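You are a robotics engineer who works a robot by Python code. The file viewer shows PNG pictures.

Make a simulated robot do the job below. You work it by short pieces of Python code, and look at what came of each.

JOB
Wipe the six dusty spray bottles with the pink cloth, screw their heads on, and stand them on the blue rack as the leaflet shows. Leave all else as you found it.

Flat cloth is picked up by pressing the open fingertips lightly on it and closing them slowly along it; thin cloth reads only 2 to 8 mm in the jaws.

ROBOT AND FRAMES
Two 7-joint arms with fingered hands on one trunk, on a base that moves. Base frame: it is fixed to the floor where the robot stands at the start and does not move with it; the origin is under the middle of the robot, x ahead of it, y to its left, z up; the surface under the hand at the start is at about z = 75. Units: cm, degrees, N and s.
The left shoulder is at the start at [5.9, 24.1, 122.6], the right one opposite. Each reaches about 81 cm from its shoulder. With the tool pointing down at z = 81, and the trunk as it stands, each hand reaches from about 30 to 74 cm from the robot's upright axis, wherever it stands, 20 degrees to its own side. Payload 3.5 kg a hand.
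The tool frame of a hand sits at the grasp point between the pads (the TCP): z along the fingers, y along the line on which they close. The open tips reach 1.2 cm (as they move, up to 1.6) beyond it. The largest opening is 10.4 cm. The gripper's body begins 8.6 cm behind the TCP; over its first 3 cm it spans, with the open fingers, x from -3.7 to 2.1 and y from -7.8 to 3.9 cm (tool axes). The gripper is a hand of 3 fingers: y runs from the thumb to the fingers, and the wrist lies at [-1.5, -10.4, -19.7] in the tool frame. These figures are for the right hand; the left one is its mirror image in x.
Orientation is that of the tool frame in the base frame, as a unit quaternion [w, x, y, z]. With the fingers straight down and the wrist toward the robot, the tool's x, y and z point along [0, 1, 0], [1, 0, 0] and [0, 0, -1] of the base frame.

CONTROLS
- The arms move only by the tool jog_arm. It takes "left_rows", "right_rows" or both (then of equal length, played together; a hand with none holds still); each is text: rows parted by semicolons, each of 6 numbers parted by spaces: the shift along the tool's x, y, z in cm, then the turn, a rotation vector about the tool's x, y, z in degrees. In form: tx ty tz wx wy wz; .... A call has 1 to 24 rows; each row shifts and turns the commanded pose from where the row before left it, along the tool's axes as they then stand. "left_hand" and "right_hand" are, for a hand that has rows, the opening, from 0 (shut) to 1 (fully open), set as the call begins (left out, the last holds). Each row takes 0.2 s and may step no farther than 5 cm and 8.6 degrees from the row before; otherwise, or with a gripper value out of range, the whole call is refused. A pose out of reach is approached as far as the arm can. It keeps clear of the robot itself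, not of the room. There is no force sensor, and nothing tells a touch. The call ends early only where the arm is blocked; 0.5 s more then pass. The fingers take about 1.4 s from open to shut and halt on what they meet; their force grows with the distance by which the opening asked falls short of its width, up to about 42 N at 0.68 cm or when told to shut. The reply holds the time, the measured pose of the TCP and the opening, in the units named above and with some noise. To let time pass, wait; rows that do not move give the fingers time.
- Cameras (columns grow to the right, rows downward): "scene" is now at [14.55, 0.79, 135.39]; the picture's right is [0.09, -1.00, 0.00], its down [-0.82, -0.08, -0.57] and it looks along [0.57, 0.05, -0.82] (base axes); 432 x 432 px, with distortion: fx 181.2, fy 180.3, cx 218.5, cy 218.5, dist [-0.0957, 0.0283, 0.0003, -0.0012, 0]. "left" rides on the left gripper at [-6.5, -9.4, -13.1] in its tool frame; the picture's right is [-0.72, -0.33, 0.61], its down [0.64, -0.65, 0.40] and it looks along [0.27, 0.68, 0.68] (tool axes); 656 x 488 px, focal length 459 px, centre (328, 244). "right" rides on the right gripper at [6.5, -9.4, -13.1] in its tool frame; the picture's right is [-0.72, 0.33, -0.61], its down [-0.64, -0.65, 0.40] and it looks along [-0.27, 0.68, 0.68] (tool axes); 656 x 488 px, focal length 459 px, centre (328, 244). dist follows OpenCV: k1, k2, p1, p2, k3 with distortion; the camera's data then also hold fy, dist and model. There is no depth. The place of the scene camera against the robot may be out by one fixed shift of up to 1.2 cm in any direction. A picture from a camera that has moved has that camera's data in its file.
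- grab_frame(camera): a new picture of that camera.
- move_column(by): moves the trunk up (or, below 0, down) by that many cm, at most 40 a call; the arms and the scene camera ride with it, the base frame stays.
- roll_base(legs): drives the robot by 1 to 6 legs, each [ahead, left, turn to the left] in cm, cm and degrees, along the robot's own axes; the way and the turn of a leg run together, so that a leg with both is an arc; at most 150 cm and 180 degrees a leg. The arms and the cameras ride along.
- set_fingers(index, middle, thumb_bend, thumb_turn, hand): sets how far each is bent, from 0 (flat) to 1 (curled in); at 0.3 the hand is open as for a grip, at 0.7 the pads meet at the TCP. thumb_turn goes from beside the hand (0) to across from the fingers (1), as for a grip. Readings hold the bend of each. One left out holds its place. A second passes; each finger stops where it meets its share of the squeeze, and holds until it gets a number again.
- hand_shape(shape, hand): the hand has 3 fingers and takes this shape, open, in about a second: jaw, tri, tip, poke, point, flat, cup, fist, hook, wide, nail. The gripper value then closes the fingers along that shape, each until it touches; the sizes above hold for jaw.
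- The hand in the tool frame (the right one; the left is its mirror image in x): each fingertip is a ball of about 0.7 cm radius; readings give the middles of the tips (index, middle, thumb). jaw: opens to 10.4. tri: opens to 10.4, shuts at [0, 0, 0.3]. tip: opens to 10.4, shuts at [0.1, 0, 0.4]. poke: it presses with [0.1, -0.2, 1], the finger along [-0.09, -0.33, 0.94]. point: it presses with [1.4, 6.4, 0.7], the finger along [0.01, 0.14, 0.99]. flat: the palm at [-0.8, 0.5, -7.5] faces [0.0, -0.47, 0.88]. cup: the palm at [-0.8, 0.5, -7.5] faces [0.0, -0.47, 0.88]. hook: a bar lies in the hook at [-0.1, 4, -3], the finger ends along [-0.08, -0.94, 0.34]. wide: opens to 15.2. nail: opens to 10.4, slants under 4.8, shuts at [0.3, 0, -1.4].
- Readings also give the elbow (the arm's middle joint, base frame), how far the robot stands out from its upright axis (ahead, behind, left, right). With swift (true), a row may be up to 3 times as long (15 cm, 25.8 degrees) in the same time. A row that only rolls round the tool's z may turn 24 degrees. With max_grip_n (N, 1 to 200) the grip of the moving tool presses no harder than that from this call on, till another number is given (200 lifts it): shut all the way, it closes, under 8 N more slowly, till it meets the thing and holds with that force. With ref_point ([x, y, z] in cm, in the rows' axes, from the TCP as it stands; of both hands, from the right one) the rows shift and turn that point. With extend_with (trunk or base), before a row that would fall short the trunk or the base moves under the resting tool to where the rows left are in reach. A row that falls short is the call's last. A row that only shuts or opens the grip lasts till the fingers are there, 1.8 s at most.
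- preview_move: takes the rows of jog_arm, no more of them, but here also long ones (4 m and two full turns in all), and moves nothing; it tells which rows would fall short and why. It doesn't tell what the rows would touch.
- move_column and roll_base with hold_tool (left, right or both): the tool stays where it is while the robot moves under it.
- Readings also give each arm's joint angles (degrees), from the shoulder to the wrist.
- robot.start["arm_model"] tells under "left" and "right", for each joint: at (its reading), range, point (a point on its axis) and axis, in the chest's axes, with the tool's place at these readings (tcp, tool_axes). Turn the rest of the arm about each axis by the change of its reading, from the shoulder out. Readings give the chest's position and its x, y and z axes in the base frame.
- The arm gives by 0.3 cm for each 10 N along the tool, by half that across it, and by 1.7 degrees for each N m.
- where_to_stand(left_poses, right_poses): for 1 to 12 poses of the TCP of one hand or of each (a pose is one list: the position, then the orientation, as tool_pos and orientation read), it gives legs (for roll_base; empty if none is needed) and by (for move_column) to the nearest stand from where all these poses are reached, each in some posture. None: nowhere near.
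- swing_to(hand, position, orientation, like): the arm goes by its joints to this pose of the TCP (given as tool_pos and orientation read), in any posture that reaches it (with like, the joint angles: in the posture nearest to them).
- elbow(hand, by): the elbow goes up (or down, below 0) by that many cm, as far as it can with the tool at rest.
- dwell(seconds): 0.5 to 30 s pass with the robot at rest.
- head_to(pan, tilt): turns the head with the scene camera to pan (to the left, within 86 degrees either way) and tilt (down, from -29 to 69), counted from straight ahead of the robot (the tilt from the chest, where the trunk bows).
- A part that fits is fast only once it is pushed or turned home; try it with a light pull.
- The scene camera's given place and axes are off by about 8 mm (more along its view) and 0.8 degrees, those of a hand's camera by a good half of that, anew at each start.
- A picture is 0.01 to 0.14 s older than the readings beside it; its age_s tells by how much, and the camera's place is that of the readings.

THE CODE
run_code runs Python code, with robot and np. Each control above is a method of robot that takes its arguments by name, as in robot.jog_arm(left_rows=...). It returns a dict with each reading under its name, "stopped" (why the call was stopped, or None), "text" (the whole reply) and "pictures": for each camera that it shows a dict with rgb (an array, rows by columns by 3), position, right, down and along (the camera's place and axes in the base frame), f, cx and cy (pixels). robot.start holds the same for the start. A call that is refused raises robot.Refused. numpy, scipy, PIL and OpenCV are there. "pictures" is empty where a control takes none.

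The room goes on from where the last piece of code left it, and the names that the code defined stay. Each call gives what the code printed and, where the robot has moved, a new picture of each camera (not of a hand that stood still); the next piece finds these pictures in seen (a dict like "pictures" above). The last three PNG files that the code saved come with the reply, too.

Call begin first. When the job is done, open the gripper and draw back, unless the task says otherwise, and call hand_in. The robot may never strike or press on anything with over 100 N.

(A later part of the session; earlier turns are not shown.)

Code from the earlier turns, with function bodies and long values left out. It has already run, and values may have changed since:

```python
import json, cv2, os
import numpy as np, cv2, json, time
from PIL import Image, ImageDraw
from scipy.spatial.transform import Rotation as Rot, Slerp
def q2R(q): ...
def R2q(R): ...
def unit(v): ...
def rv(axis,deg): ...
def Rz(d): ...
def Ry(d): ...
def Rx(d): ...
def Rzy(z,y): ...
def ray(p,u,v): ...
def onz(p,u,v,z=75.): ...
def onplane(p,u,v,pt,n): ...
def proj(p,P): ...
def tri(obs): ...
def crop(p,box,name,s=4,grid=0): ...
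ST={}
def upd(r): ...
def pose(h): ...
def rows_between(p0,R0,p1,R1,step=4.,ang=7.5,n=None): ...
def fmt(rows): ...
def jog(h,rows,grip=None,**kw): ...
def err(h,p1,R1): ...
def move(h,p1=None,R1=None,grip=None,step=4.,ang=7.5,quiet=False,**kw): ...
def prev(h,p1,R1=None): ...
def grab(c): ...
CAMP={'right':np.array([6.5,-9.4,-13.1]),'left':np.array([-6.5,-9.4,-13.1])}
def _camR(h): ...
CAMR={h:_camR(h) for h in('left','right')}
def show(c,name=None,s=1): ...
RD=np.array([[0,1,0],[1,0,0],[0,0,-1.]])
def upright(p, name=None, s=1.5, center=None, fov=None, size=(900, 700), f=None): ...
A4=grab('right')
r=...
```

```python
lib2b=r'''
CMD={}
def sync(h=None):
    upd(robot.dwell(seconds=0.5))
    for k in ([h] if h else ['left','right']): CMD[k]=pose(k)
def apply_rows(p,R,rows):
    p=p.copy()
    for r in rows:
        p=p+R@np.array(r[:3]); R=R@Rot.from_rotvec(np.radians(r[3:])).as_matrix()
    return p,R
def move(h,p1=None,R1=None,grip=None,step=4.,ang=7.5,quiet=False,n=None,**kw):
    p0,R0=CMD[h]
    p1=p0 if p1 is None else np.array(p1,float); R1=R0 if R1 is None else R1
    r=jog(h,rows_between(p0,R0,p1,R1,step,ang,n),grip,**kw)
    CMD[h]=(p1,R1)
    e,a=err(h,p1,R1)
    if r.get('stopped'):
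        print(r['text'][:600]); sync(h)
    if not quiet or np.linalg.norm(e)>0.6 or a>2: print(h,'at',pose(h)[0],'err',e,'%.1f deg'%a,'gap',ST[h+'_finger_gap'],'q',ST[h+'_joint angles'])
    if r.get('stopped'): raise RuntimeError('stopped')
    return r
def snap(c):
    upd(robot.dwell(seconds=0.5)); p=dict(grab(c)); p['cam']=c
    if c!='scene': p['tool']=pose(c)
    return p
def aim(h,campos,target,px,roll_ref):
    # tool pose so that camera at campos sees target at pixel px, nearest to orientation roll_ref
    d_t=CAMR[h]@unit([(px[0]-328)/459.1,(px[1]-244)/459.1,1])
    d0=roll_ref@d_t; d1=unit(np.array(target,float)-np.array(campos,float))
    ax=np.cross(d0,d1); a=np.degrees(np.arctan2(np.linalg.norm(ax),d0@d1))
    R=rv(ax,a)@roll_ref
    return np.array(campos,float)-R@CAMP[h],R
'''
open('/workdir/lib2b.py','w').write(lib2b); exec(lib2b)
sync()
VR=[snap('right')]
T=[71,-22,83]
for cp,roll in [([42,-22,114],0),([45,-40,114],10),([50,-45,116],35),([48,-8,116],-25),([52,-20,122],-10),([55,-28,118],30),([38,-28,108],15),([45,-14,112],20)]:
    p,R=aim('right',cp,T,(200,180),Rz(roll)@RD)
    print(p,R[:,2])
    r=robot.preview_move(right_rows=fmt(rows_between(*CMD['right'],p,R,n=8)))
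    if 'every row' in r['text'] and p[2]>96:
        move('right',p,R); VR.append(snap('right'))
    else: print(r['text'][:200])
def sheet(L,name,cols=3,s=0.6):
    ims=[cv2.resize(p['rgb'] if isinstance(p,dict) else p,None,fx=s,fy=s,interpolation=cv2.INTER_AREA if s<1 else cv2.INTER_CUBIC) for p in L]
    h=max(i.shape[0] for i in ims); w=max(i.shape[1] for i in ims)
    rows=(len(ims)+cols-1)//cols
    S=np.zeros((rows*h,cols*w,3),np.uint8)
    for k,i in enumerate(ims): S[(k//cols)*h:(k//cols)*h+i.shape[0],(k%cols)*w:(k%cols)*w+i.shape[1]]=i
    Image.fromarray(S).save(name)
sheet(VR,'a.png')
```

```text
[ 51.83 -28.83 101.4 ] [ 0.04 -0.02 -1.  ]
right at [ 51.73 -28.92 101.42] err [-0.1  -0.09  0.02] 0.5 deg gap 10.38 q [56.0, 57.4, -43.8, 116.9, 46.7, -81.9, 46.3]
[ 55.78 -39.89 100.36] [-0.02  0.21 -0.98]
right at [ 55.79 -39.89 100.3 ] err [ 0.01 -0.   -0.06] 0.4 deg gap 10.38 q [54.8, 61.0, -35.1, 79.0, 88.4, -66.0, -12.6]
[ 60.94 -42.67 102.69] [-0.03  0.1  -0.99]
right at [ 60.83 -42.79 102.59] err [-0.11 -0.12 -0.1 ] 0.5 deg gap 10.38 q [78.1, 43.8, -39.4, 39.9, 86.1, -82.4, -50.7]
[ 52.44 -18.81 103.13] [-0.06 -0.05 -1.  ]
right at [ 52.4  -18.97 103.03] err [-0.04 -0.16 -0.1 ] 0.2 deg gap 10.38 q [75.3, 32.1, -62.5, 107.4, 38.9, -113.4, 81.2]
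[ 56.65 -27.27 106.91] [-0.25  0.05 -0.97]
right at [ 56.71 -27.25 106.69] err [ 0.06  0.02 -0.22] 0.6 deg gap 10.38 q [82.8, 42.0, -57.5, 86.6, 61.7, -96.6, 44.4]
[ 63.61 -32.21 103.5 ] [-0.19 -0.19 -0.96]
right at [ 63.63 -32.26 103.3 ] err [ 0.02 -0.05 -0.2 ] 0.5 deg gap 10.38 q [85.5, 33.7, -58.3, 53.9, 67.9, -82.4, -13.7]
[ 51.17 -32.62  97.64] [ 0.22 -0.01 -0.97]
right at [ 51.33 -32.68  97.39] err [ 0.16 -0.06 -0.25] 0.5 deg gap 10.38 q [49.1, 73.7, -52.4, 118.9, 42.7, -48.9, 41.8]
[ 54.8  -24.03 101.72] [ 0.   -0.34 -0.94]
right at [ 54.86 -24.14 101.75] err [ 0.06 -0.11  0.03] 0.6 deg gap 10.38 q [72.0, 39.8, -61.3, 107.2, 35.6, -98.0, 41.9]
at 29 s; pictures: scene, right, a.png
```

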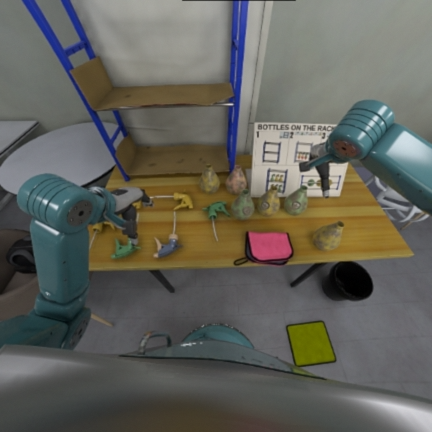

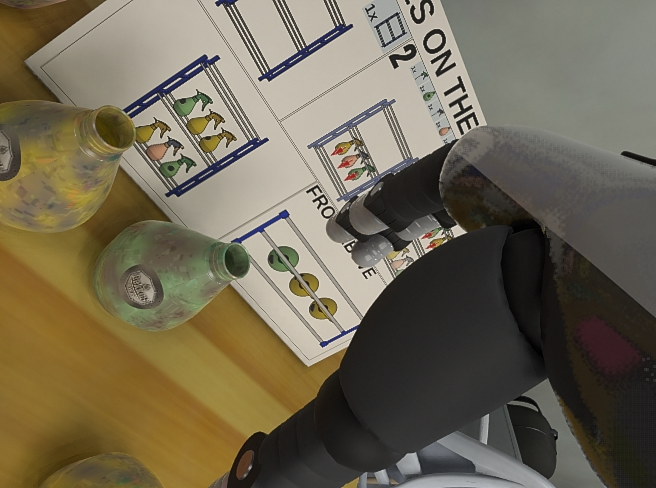

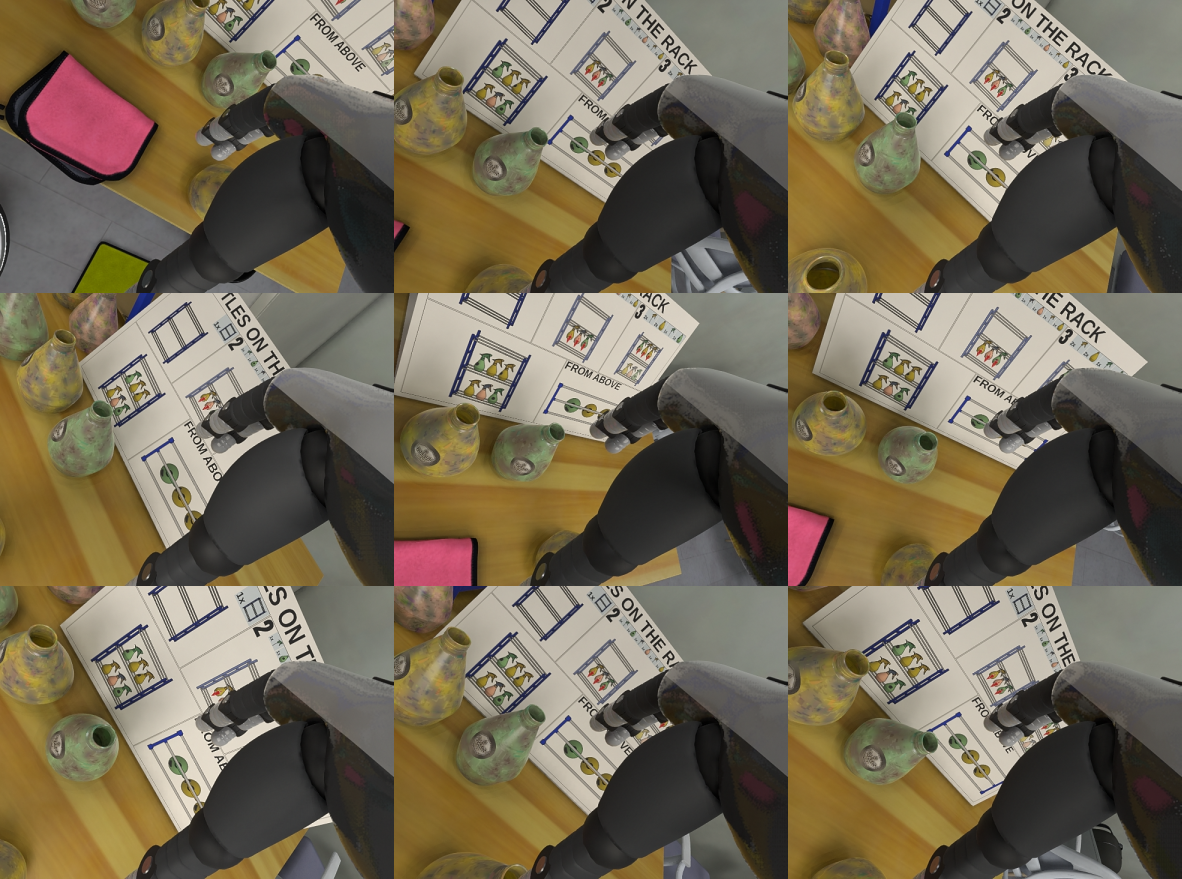

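```python
lib4=r'''
from scipy.optimize import least_squares
COR={'left':np.zeros(6),'right':np.zeros(6),'scene':np.zeros(6)}
def cor(p,x=None):
    if x is None:
        if p.get('corrected'): return p
        x=COR[p['cam']]
    R=np.column_stack([p['right'],p['down'],p['along']])
    R2=R@Rot.from_rotvec(np.radians(x[3:6])).as_matrix()
    q=dict(p); q['position']=np.array(p['position'])+R@x[:3]; q['right'],q['down'],q['along']=R2.T; q['corrected']=True; q['raw']=p
    return q
def handmask(c):
    m=np.full((488,656),255,np.uint8)
    poly=np.array([(315,215),(380,160),(460,115),(656,130),(656,488),(195,488),(320,370),(345,290),(315,250)])
    if c=='left': poly=np.column_stack([656-poly[:,0],poly[:,1]+15]); poly[4,1]=488
    if c!='scene': cv2.fillPoly(m,[poly.astype(np.int32)],0)
    else: m=None
    return m
def feats(p):
    g=cv2.cvtColor(p['rgb'],cv2.COLOR_RGB2GRAY); g=cv2.resize(g,None,fx=2,fy=2,interpolation=cv2.INTER_CUBIC)
    m=handmask(p['cam']); m=None if m is None else cv2.resize(m,None,fx=2,fy=2)
    k,d=cv2.SIFT_create(4000,contrastThreshold=0.02).detectAndCompute(g,m)
    return (np.array([a.pt for a in k])+0.5)/2-0.5-0.125,d
def dirs(p,uv):
    if 'dist' in p:
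        K=np.array([[p['f'],0,p['cx']],[0,p.get('fy',p['f']),p['cy']],[0,0,1.]])
        xy=cv2.undistortPointsIter(np.array(uv,float).reshape(-1,1,2),K,np.array(p['dist'],float),None,None,(3,100,1e-9))[:,0]
    else: xy=(np.array(uv,float)-[p['cx'],p['cy']])/p['f']
    D=xy[:,:1]*p['right']+xy[:,1:]*p['down']+p['along']
    return D/np.linalg.norm(D,axis=1,keepdims=True)
def epi(p,q,a,b):
    d1=dirs(p,a);d2=dirs(q,b);t=q['position']-p['position']
    n=np.cross(d1,d2); e=n@t
    w=np.sqrt(np.sum(np.cross(d1,t)**2,1)+np.sum(np.cross(d2,t)**2,1))
    return e/w*459
def tri2(p,q,a,b):
    d1=dirs(p,a);d2=dirs(q,b);t=q['position']-p['position']
    c=np.sum(d1*d2,1); s1=(d1@t-c*(d2@t))/(1-c*c); s2=(c*(d1@t)-d2@t)/(1-c*c)
    return (p['position']+d1*s1[:,None]+q['position']+d2*s2[:,None])/2
def match(F1,F2,ratio=0.7):
    m=cv2.BFMatcher().knnMatch(F1[1],F2[1],k=2)
    g=[(a.queryIdx,a.trainIdx) for a,b in m if a.distance<ratio*b.distance]
    return np.array(g).reshape(-1,2)
'''
open('/workdir/lib4.py','w').write(lib4); exec(lib4)
def calib(V,x0=np.zeros(6)):
    F=[feats(p) for p in V]; M=[]
    for i in range(len(V)):
        for j in range(i+1,len(V)):
            g=match(F[i],F[j])
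            if len(g)<8: continue
            a,b=F[i][0][g[:,0]],F[j][0][g[:,1]]
            k=np.abs(epi(V[i],V[j],a,b))<10
            if k.sum()>=8: M.append((i,j,a[k],b[k],g[k]))
    def res(x):
        C=[cor(p,x) for p in V]
        return np.concatenate([epi(C[i],C[j],a,b) for i,j,a,b,g in M]+[x[:3]/1.0,x[3:]/1.0])
    s=least_squares(res,x0,loss='soft_l1',f_scale=0.4)
    print(len(M),len(s.fun),'med before',np.median(np.abs(res(x0*0))),'after',np.median(np.abs(s.fun)),s.x)
    cov=np.linalg.inv(s.jac.T@s.jac)*0.3**2; print('sd',np.sqrt(np.diag(cov)).round(3))
    return s.x,M,F
xr,MR,FR=calib(VR)
```

```text
36 7318 med before 1.2881461988916332 after 0.8170275498435938 [ 0.22 -0.42  0.56 -0.37  0.34 -0.65]
sd [0.02 0.01 0.01 0.02 0.02 0.02]
at 29 s; pictures: none, as the robot has not moved
```

```python
def calib2(V,M,mode):
    n=len(V)
    def mk(x):
        C=[]
        for k,p in enumerate(V):
            q=cor(p,x[:6]+(x[10+6*k:16+6*k] if mode&2 else 0))
            if mode&1:
                q['f']=p['f']+x[6]; q['cx']=p['cx']+x[7]; q['cy']=p['cy']+x[8]; q['dist']=np.array([x[9]/100,0,0,0,0])
            C.append(q)
        return C
    def res(x):
        C=mk(x)
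        return np.concatenate([epi(C[i],C[j],a,b) for i,j,a,b,g in M]+[x[:6],x[6:10]/20,x[10:]*5])
    s=least_squares(res,np.zeros(10+6*n),loss='soft_l1',f_scale=0.4,max_nfev=30)
    print(mode,'med',np.median(np.abs(s.fun)),s.x[:10])
    if mode&2: print(s.x[10:].reshape(-1,6))
    return s.x,mk(s.x)
for mode in (1,2,3): x,C=calib2(VR,MR,mode)
```

```text
1 med 0.776801490090073 [  0.09   0.01  -1.88   1.72   0.83  -0.5   27.76   3.86 -13.81   5.25]
2 med 0.1406711580411835 [ 0.52  0.21  0.03  0.12  0.27 -0.32  0.   -0.    0.    0.  ]
[[ 0.33  0.12 -0.24 -0.08 -0.85 -0.1 ]
 [ 0.03 -0.45 -0.02 -0.65 -0.01 -0.11]
 [ 0.08 -0.07  0.09 -0.   -0.01 -0.05]
 [-0.03  0.62 -0.    0.59 -0.08 -0.02]
 [-0.16  0.06  0.01  0.14  0.07  0.3 ]
 [ 0.01  0.11  0.04  0.31  0.01  0.12]
 [-0.23  0.01  0.07  0.1   0.35  0.03]
 [ 0.15 -0.08 -0.06 -0.15  0.06 -0.01]
 [-0.07 -0.24 -0.01 -0.17 -0.02  0.02]]
3 med 0.29296728719496257 [  0.27   0.58  -1.68   3.2   -1.08   0.17 139.62  -4.23  -7.31  25.59]
[[ 0.16  0.05 -0.03  3.04  4.53  0.02]
 [-0.17 -1.21 -0.24 -1.28  0.42 -0.03]
 [ 0.43  0.09  0.48  1.98 -2.07 -0.15]
 [-0.01  1.01  0.62  3.02 -1.94 -0.09]
 [-0.02 -0.06  0.46 -0.21  0.79  0.46]
 [-0.42  0.47  0.26  0.01 -0.23  0.36]
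 [-0.77  0.05 -0.22 -0.27 -0.27 -0.01]
 [ 0.58 -0.55 -0.18  0.38 -0.02  0.11]
 [ 0.05 -0.91 -0.21 -2.31  0.8  -0.13]]
at 29 s; pictures: none, as the robot has not moved
```

```python
def calib3(V,M,wt,wr):
    n=len(V)
    def mk(x): return [cor(p,x[:6]+x[6+6*k:12+6*k]) for k,p in enumerate(V)]
    W=np.tile([wt]*3+[wr]*3,n)
    def res(x):
        C=mk(x)
        e=np.concatenate([epi(C[i],C[j],a,b)/np.sqrt(len(a)/20) for i,j,a,b,g in M])
        e=np.sign(e)*np.sqrt(2*0.1*(np.sqrt(e*e+0.01)-0.1))
        return np.concatenate([e,x[:6]*0.3,x[6:]*W])
    s=least_squares(res,np.zeros(6+6*n),max_nfev=40)
    C=mk(s.x)
    print(wt,wr,'med',np.median(np.abs(np.concatenate([epi(C[i],C[j],a,b) for i,j,a,b,g in M]))),s.x[:6])
    print(s.x[6:].reshape(-1,6))
    return s.x,C
for wt,wr in((2,50),(50,2),(3,3)): x,C=calib3(VR,MR,wt,wr)
lib5=r'''
AM=robot.start['arm_model']
def fk_chest(h,q,full=False):
    m=AM[h]; R=np.eye(3); t=np.zeros(3); J=[]
    for i in range(7):
        a=np.array(m['axis'][i]); pt=np.array(m['point'][i])
        J.append((R@pt+t,R@unit(a)))
        Ri=rv(a,q[i]-m['at'][i]); t=t+R@(pt-Ri@pt); R=R@Ri
    T=R@np.array(m['tool_axes']).T
    return (R@np.array(m['tcp'])+t,T,J) if full else (R@np.array(m['tcp'])+t,T)
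def chest(): return np.array(ST['chest position']),np.array(ST['chest axes']).T
def fk(h,q):
    p,R=fk_chest(h,q); c,C=chest(); return c+C@p,C@R
'''
open('/workdir/lib5.py','w').write(lib5); exec(lib5)
for h in('left','right'):
    p,R=fk(h,ST[h+'_joint angles']); print(h,err(h,p,R))
```

```text
2 50 med 0.1179432866905562 [ 0.53 -0.06  0.58  0.1   0.14 -0.57]
[[-0.01  0.05  0.07 -0.   -0.    0.  ]
 [-0.    0.07  0.08 -0.   -0.   -0.  ]
 [ 0.   -0.1   0.12  0.    0.   -0.  ]
 [-0.14  0.1  -0.02  0.   -0.    0.  ]
 [-0.01 -0.02 -0.07  0.    0.    0.  ]
 [ 0.   -0.06 -0.08 -0.    0.    0.  ]
 [-0.01 -0.02  0.01  0.    0.   -0.  ]
 [ 0.21  0.02 -0.04 -0.    0.    0.  ]
 [-0.03 -0.04 -0.06  0.    0.    0.  ]]
50 2 med 0.14762278956541663 [ 0.35  0.04  0.27 -0.08  0.38 -0.05]
[[ 0.    0.    0.   -0.01 -0.31  0.08]
 [ 0.   -0.    0.   -0.12  0.1  -0.1 ]
 [-0.   -0.    0.01  0.15  0.03 -0.1 ]
 [ 0.    0.   -0.   -0.02 -0.23 -0.04]
 [-0.    0.   -0.   -0.03  0.07  0.14]
 [-0.    0.   -0.    0.02  0.03  0.13]
 [-0.    0.    0.    0.   -0.02 -0.05]
 [ 0.    0.   -0.    0.02  0.34 -0.04]
 [ 0.   -0.   -0.   -0.01  0.01 -0.01]]
3 3 med 0.11154345701291196 [ 0.49  0.18  0.3   0.19  0.16 -0.42]
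[[ 0.07  0.1   0.01 -0.03 -0.28 -0.03]
 [ 0.04 -0.09  0.04 -0.21  0.01 -0.08]
 [ 0.   -0.05  0.1   0.07  0.04 -0.06]
 [-0.05  0.11 -0.04  0.06 -0.13  0.  ]
 [-0.05  0.04 -0.01  0.04  0.07  0.15]
 [-0.05 -0.03 -0.04  0.03  0.1   0.07]
 [-0.08 -0.04  0.04  0.04  0.1  -0.08]
 [ 0.15  0.   -0.06 -0.01  0.1   0.02]
 [-0.03 -0.04 -0.04  0.02 -0.01  0.01]]
left (array([ 0.04,  0.02, -0.09]), np.float64(0.09850792223368932))
right (array([-0.14,  0.01, -0.07]), np.float64(0.07603749886390365))
at 29 s; pictures: none, as the robot has not moved
```

```python
COR['right']=np.array([0.52,0.0,0.5,0.12,0.15,-0.53])
move('right',[45,-40,103],Rz(0)@RD)
VL=[snap('left')]
for cp,T,roll in [([38,20,116],[52,33,76],0),([40,35,116],[52,38,76],-10),([42,48,114],[50,40,76],-25),([45,25,116],[62,25,76],10),([36,10,114],[55,20,76],20),([48,14,116],[62,10,78],-10),([40,30,112],[66,25,78],-20)]:
    p,R=aim('left',cp,T,(456,200),Rz(roll)@Ry(15)@RD)
    print(p,R[:,2])
    r=robot.preview_move(left_rows=fmt(rows_between(*CMD['left'],p,R,n=8)))
    if 'every row' in r['text'] and p[2]>94:
        move('left',p,R); VL.append(snap('left'))
    else: print(r['text'][:300])
sheet(VL,'a.png',s=0.7)
```

```text
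right at [ 45.15 -40.04 103.07] err [ 0.15 -0.04  0.07] 0.3 deg gap 10.38 q [50.9, 87.6, -43.2, 120.6, 68.2, -61.4, 37.1]
[ 41.51  30.84 102.87] [-0.35  0.22 -0.91]
left at [ 41.38  30.9  102.91] err [-0.13  0.06  0.04] 0.1 deg gap 10.35 q [67.2, 55.5, -50.8, 123.5, 58.7, -115.7, 55.2]
[ 44.57  42.61 101.06] [-0.38  0.15 -0.91]
left at [ 44.52  42.66 100.99] err [-0.05  0.05 -0.07] 0.2 deg gap 10.35 q [63.4, 71.2, -48.1, 102.6, 72.1, -90.6, 17.0]
[47.32 50.82 97.69] [-0.39  0.1  -0.91]
left at [47.23 50.65 97.66] err [-0.09 -0.17 -0.03] 0.4 deg gap 10.35 q [67.0, 64.7, -49.4, 66.3, 85.5, -88.1, -29.6]
[ 49.52  31.17 100.39] [-0.27 -0.1  -0.96]
left at [ 49.22  31.1  100.27] err [-0.3  -0.07 -0.12] 0.2 deg gap 10.35 q [66.0, 58.9, -51.8, 105.7, 65.2, -88.3, 47.6]
[39.89 19.36 99.87] [-0.18 -0.01 -0.98]
left at [ 39.93  19.54 100.07] err [0.04 0.18 0.2 ] 0.1 deg gap 10.35 q [73.8, 46.0, -68.8, 133.6, 54.2, -112.2, 95.8]
[ 53.88  18.86 100.38] [-0.31  0.02 -0.95]
left at [ 53.89  18.83 100.58] err [ 0.01 -0.03  0.2 ] 0.4 deg gap 10.35 q [82.1, 38.9, -69.5, 91.2, 69.5, -85.2, 37.9]
[50.92 34.49 99.24] [ 0.    0.08 -1.  ]
left at [50.81 34.42 99.19] err [-0.11 -0.07 -0.05] 0.3 deg gap 10.35 q [69.1, 71.2, -64.2, 110.1, 65.3, -60.7, 21.8]
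at 44 s; pictures: scene, right, left, a.png
```

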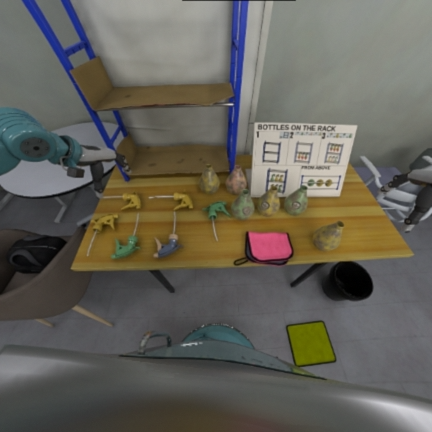

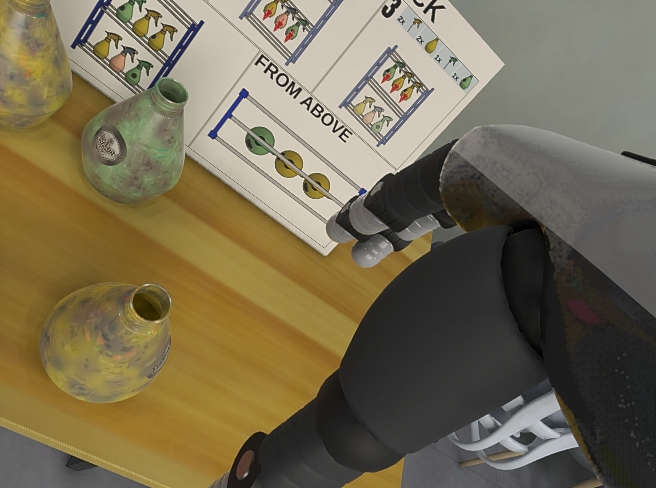

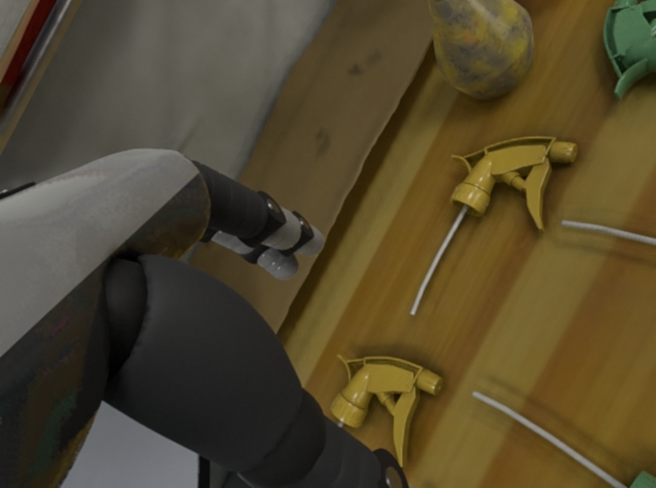

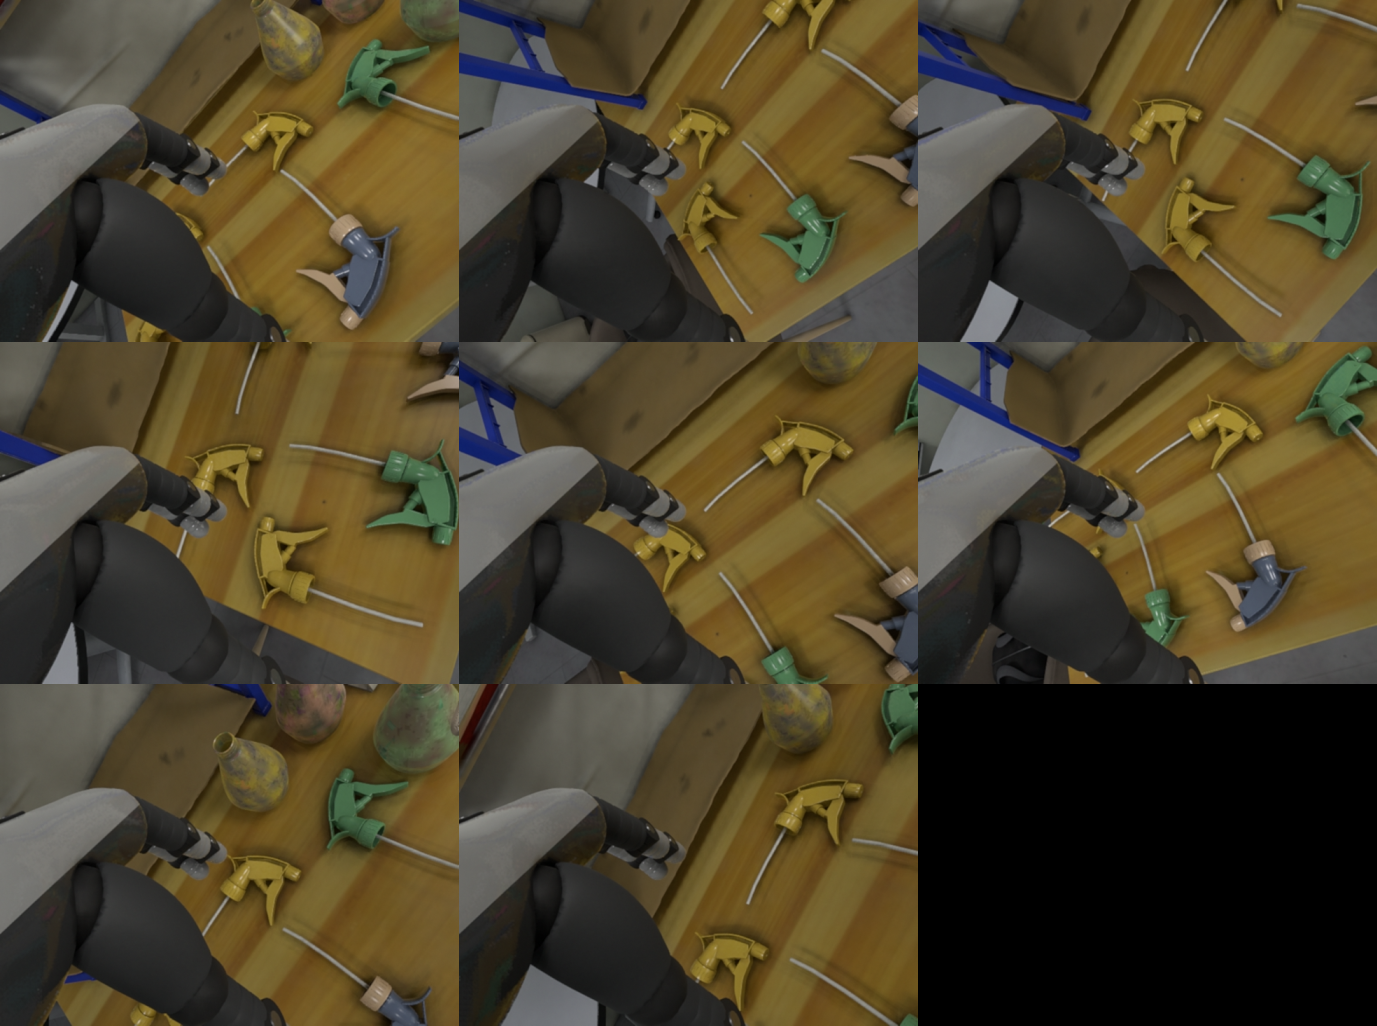

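```python
for cp,T,roll in [([44,14,116],[68,-8,82],-35),([42,5,114],[70,-14,84],-45),([50,12,118],[70,-14,84],-65),([40,-2,116],[70,-14,84],-25)]:
    p,R=aim('left',cp,T,(456,200),Rz(roll)@Ry(5)@RD)
    print(p,R[:,2])
    r=robot.preview_move(left_rows=fmt(rows_between(*CMD['left'],p,R,n=8)))
    if 'every row' in r['text'] and p[2]>96:
        move('left',p,R); VL.append(snap('left'))
    else: print(r['text'][:300])
sheet(VL[8:],'a.png',s=0.9,cols=2)
xl,ML,FL=calib(VL)
x,C=calib3(VL,ML,2,50)
```

```text
[ 55.62  11.86 103.25] [ 0.02 -0.11 -0.99]
left at [ 55.28  11.95 103.28] err [-0.34  0.09  0.03] 0.4 deg gap 10.35 q [76.6, 40.7, -64.1, 99.2, 69.6, -63.6, 17.3]
[ 55.62   3.58 103.29] [ 0.19 -0.02 -0.98]
left at [ 55.37   3.64 103.45] err [-0.25  0.06  0.16] 0.1 deg gap 10.35 q [79.4, 29.3, -70.7, 102.6, 50.2, -65.5, 29.7]
[ 62.03   6.97 106.51] [ 0.14 -0.01 -0.99]
left at [ 61.78   6.69 106.65] err [-0.25 -0.28  0.14] 0.2 deg gap 10.35 q [86.3, 24.3, -66.7, 73.6, 80.6, -63.7, -17.4]
[ 52.6   -0.11 104.18] [ 0.11 -0.02 -0.99]
left at [ 52.31  -0.15 104.32] err [-0.29 -0.04  0.14] 0.1 deg gap 10.35 q [83.4, 20.8, -74.4, 105.3, 44.2, -80.5, 56.0]
33 2469 med before 1.240315943444676 after 0.4992763060938247 [-0.14 -0.38  0.    0.76 -0.09 -0.28]
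sd [0.03 0.02 0.01 0.03 0.03 0.02]
2 50 med 0.1675810577090192 [-0.29 -0.53  0.15  0.45  0.17 -0.25]
[[ 0.1  -0.02  0.12 -0.   -0.   -0.  ]
 [-0.19 -0.08  0.02 -0.   -0.   -0.  ]
 [-0.17  0.08  0.04  0.   -0.   -0.  ]
 [ 0.02 -0.15 -0.   -0.    0.    0.  ]
 [-0.04  0.02 -0.15  0.    0.    0.  ]
 [-0.05  0.1  -0.09 -0.    0.    0.  ]
 [ 0.09 -0.03 -0.01  0.   -0.    0.  ]
 [ 0.03  0.06  0.15  0.   -0.   -0.  ]
 [ 0.08 -0.04  0.07  0.    0.    0.  ]
 [ 0.12  0.05 -0.05 -0.    0.   -0.  ]
 [-0.06 -0.02 -0.12 -0.   -0.   -0.  ]
 [ 0.05  0.01  0.03  0.   -0.    0.  ]]
at 52 s; pictures: scene, left, a.png
```

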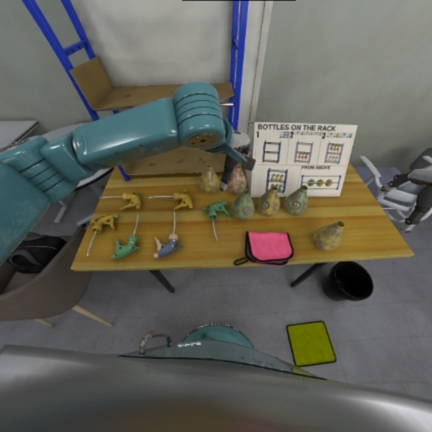

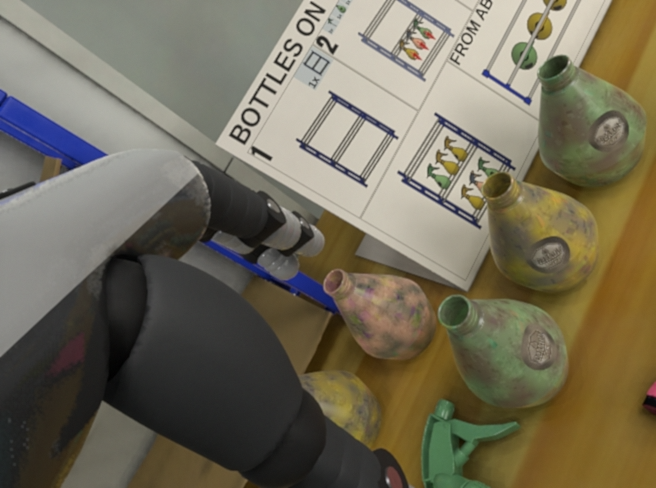

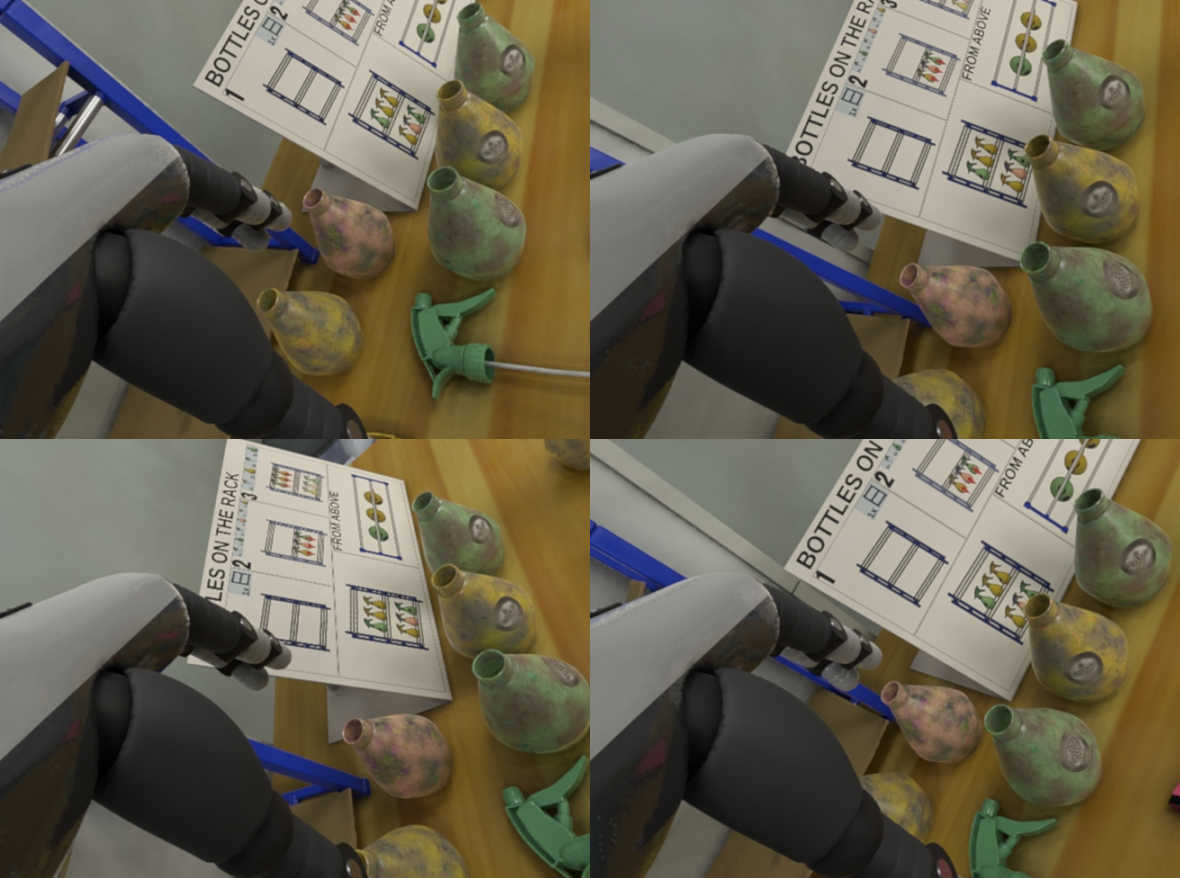

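```python
V=VR+VL; F=FR+FL; M=[]
for i in range(len(V)):
    for j in range(i+1,len(V)):
        g=match(F[i],F[j])
        if len(g)<8: continue
        a,b=F[i][0][g[:,0]],F[j][0][g[:,1]]
        k=np.abs(epi(V[i],V[j],a,b))<10
        if k.sum()>=8: M.append((i,j,a[k],b[k],g[k]))
print(len(M),sum(1 for m in M if m[0]<len(VR)<=m[1]))
n=len(V)
def mk(x): return [cor(p,(x[:6] if p['cam']=='right' else x[6:12])+np.r_[x[12+3*k:15+3*k],0,0,0]) for k,p in enumerate(V)]
def res(x):
    C=mk(x)
    e=np.concatenate([epi(C[i],C[j],a,b)/np.sqrt(len(a)/20) for i,j,a,b,g in M])
    e=np.sign(e)*np.sqrt(2*0.1*(np.sqrt(e*e+0.01)-0.1))
    return np.concatenate([e,x[:12]*0.5,x[12:]*2])
s=least_squares(res,np.r_[COR['right'],x[:6],np.zeros(3*n)],max_nfev=25)
print(s.x[:6],s.x[6:12],np.std(s.x[12:]))
CV=mk(s.x)
COR['right']=s.x[:6];COR['left']=s.x[6:12]
ims=[]
for h,p in(('right',VR[1]),('left',VL[1])):
    I=cv2.resize(p['rgb'],None,fx=5,fy=5,interpolation=cv2.INTER_CUBIC)
    tp,tR=p['tool']
    for q,col in((p,(255,0,0)),(cor(p),(0,255,0))):
        for t in ST[h+'_fingertips']:
            P=tp+tR@np.array(t); u=proj(q,P); rr=0.7*459/np.linalg.norm(P-q['position'])
            cv2.circle(I,(int(u[0]*5+2),int(u[1]*5+2)),int(rr*5),col,1)
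    ims.append(I[900:1500,1250:2150] if h=='right' else I[900:1500,1000:1900])
sheet(ims,'a.png',cols=1,s=1)
```

```text
122 53
[ 0.63  0.29  0.67  0.28 -0.32 -0.08] [-0.44 -0.66  0.07  0.23  0.15 -0.17] 0.0923097469367893
at 52 s; pictures: a.png
```

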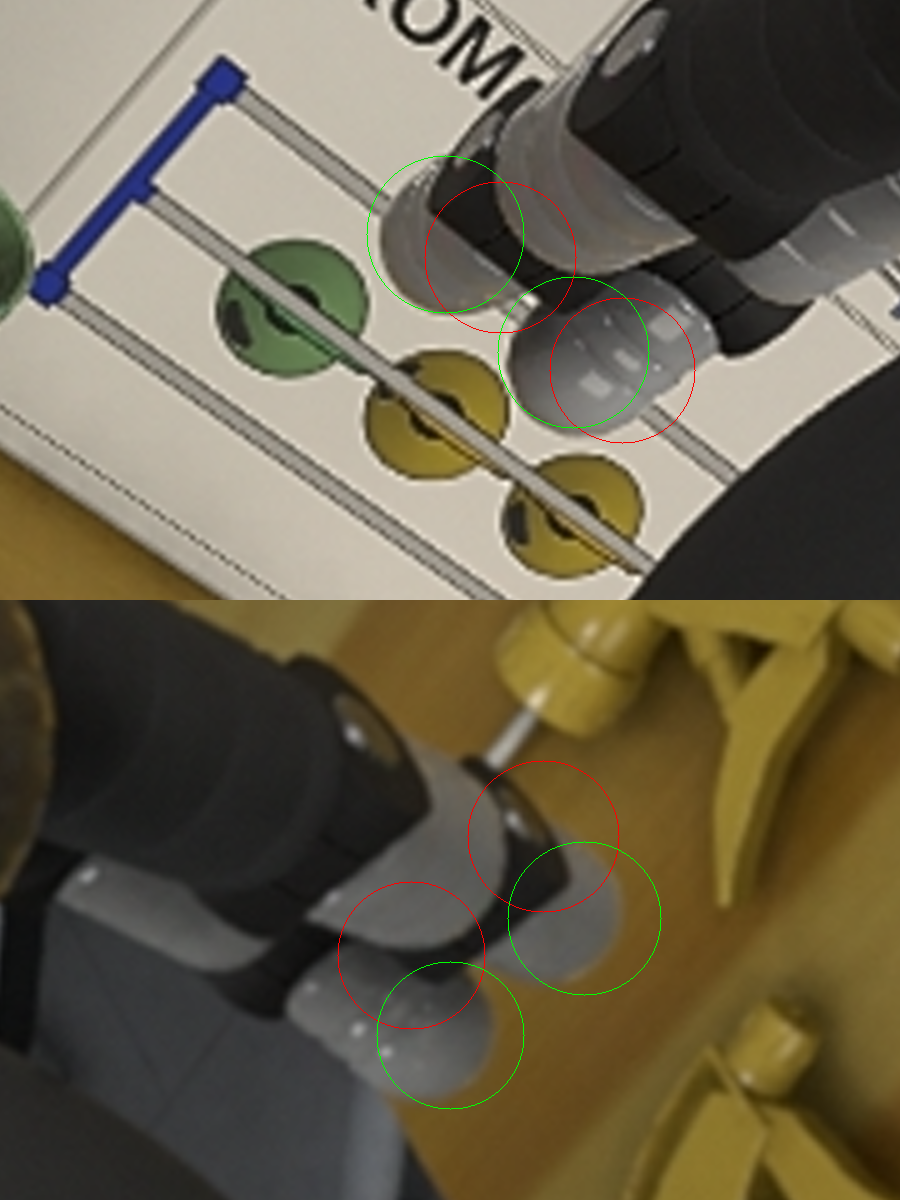

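```python
TIPOBS=[(VR[1],ST['right_fingertips'][0],(340,228.6)),(VR[1],ST['right_fingertips'][1],(365.6,252.6)),(VL[1],ST['left_fingertips'][0],(309.6,242)),(VL[1],ST['left_fingertips'][1],(284.2,265.2))]
def res2(x):
    o=[res(x)]
    for p,t,uv in TIPOBS:
        tp,tR=p['tool']; o.append((proj(cor(p,x[:6] if p['cam']=='right' else x[6:12]),tp+tR@np.array(t))-uv)*0.5)
    return np.concatenate(o)
s2=least_squares(res2,s.x,max_nfev=20)
print(s2.x[:6],s2.x[6:12],np.std(s2.x[12:]),s2.fun[-8:]*2,s.cost,s2.cost)
CV=mk(s2.x); COR['right']=s2.x[:6];COR['left']=s2.x[6:12]
move('left',[45,32,103],RD)
SC=snap('scene')
crop(SC,(60,100,432,290),'a.png',s=4,grid=10)
crop(CV[len(VR)+11],(300,40,656,440),'b.png',s=3,grid=20)
crop(CV[len(VR)+8],(260,0,656,440),'c.png',s=3,grid=20)
```

```text
[ 0.57  0.2   0.8   0.31 -0.31 -0.19] [-0.16 -0.61  0.18  0.21  0.13 -0.29] 0.09582435448026451 [ 0.13 -0.09  0.18 -0.35  0.98 -0.06 -0.43  0.23] 502.3616555847263 503.04567387223636
left at [ 45.    31.8  103.02] err [ 0.   -0.2   0.02] 0.5 deg gap 10.35 q [72.2, 77.8, -63.3, 129.3, 59.1, -71.8, 53.5]
at 54 s; pictures: scene, left, a.png, b.png, c.png
```

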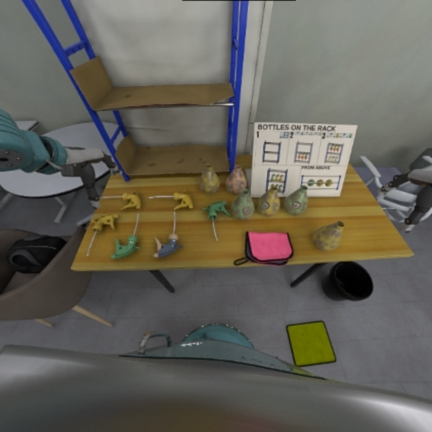

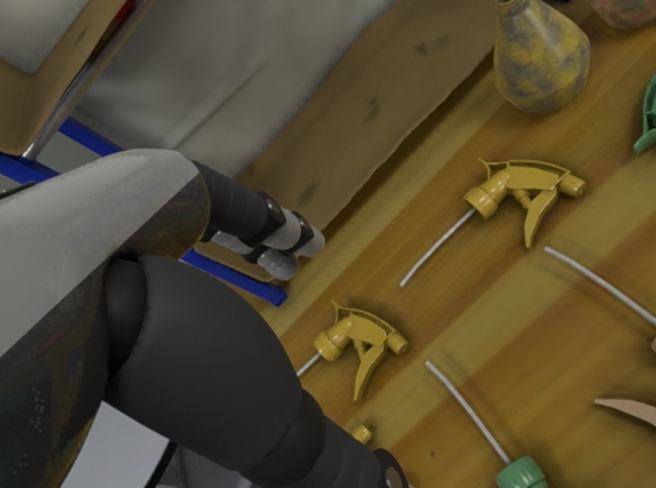

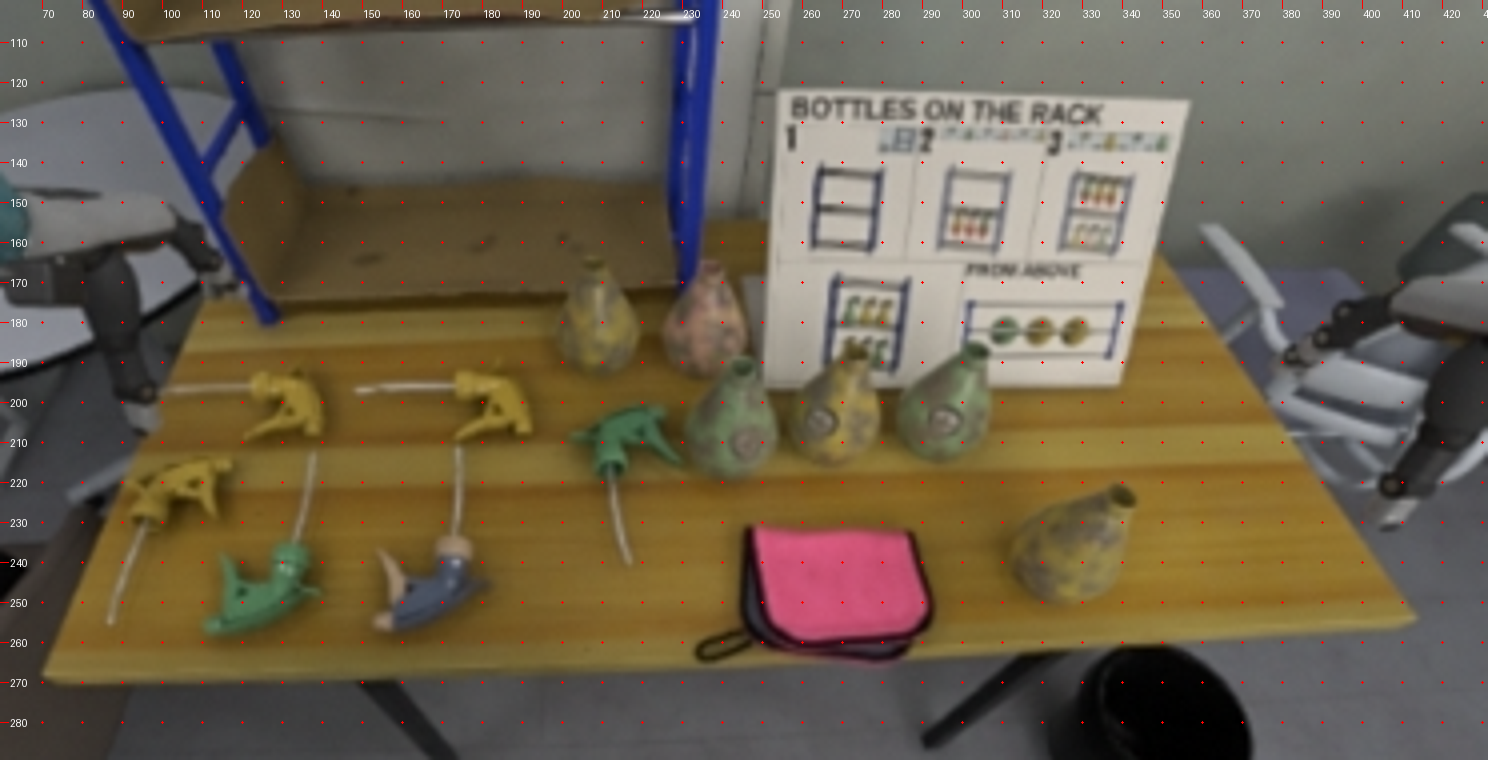

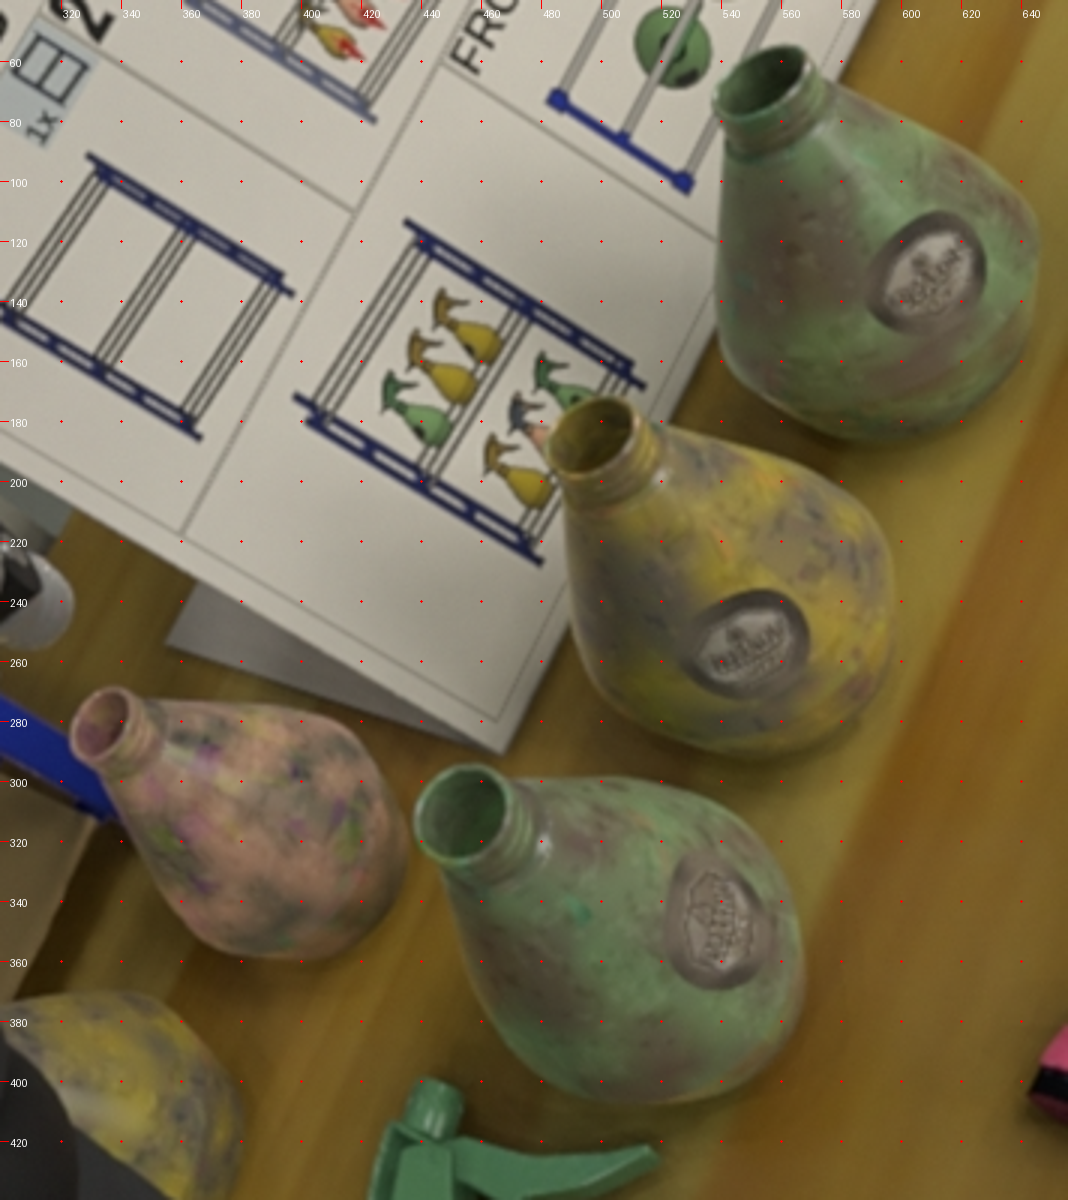

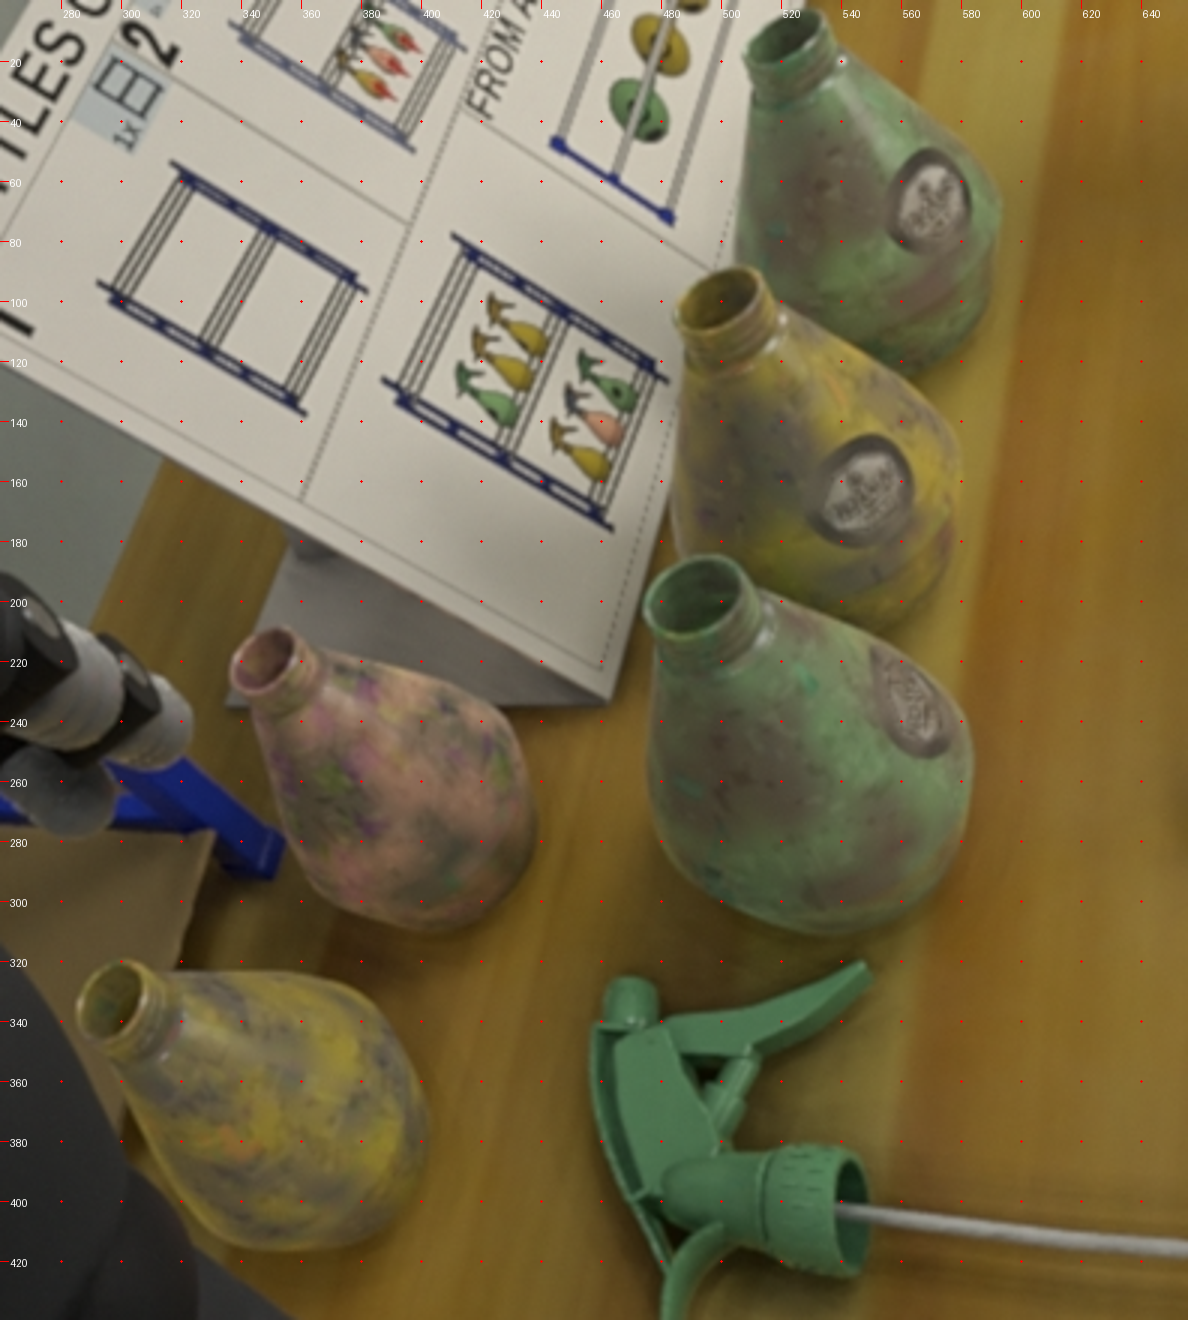

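```python
L11=CV[len(VR)+11];L8=CV[len(VR)+8]
R0=dict(robot.start['pictures']['right']);R0['cam']='right';R0=cor(R0)
RP=dict(seen['right']);RP['cam']='right';RP=cor(RP)
print(RP['position'])
N={}
N['g2']=tri([(L11,553.7,67),(L8,521,13.7),(CV[8],236,261)])
N['y2']=tri([(L11,497.7,185.3),(L8,499,100.3),(R0,266,191),(CV[8],115,127)])
N['g1']=tri([(L11,454,311),(L8,491.3,198),(R0,46,59)])
N['p']=tri([(L11,334,281.3),(L8,348,220.3)])
N['y1']=tri([(L8,296.3,333),(CV[len(VR)+6],319,85)])
N['y3']=tri([(RP,151,302),(SC,340,223.5)])
for k in N: print(k,N[k])
print('leaf BL',tri([(L11,467,290.3),(L8,463,233.5),(R0,149,162),(CV[8],25,62)]))
sheet([RP,CV[0],CV[2],CV[6]],'a.png',cols=2,s=1)
```

```text
[ 36.46 -34.36 116.07]
g2 (array([ 65.58, -27.08,  87.75]), [0.03, 0.04, 0.02])
y2 (array([ 63.85, -15.46,  87.94]), [0.05, 0.01, 0.07, 0.09])
g1 (array([60.95, -5.07, 88.01]), [0.04, 0.03, 0.03])
p (array([74.43, -1.94, 87.95]), [0.01, 0.01])
y1 (array([72.41, 10.08, 89.42]), [0.07, 0.07])
y3 (array([ 50.02, -36.25,  87.38]), [0.37, 0.37])
leaf BL (array([70.24, -8.69, 75.38]), [0.05, 0.07, 0.06, 0.02])
at 54 s; pictures: a.png
```

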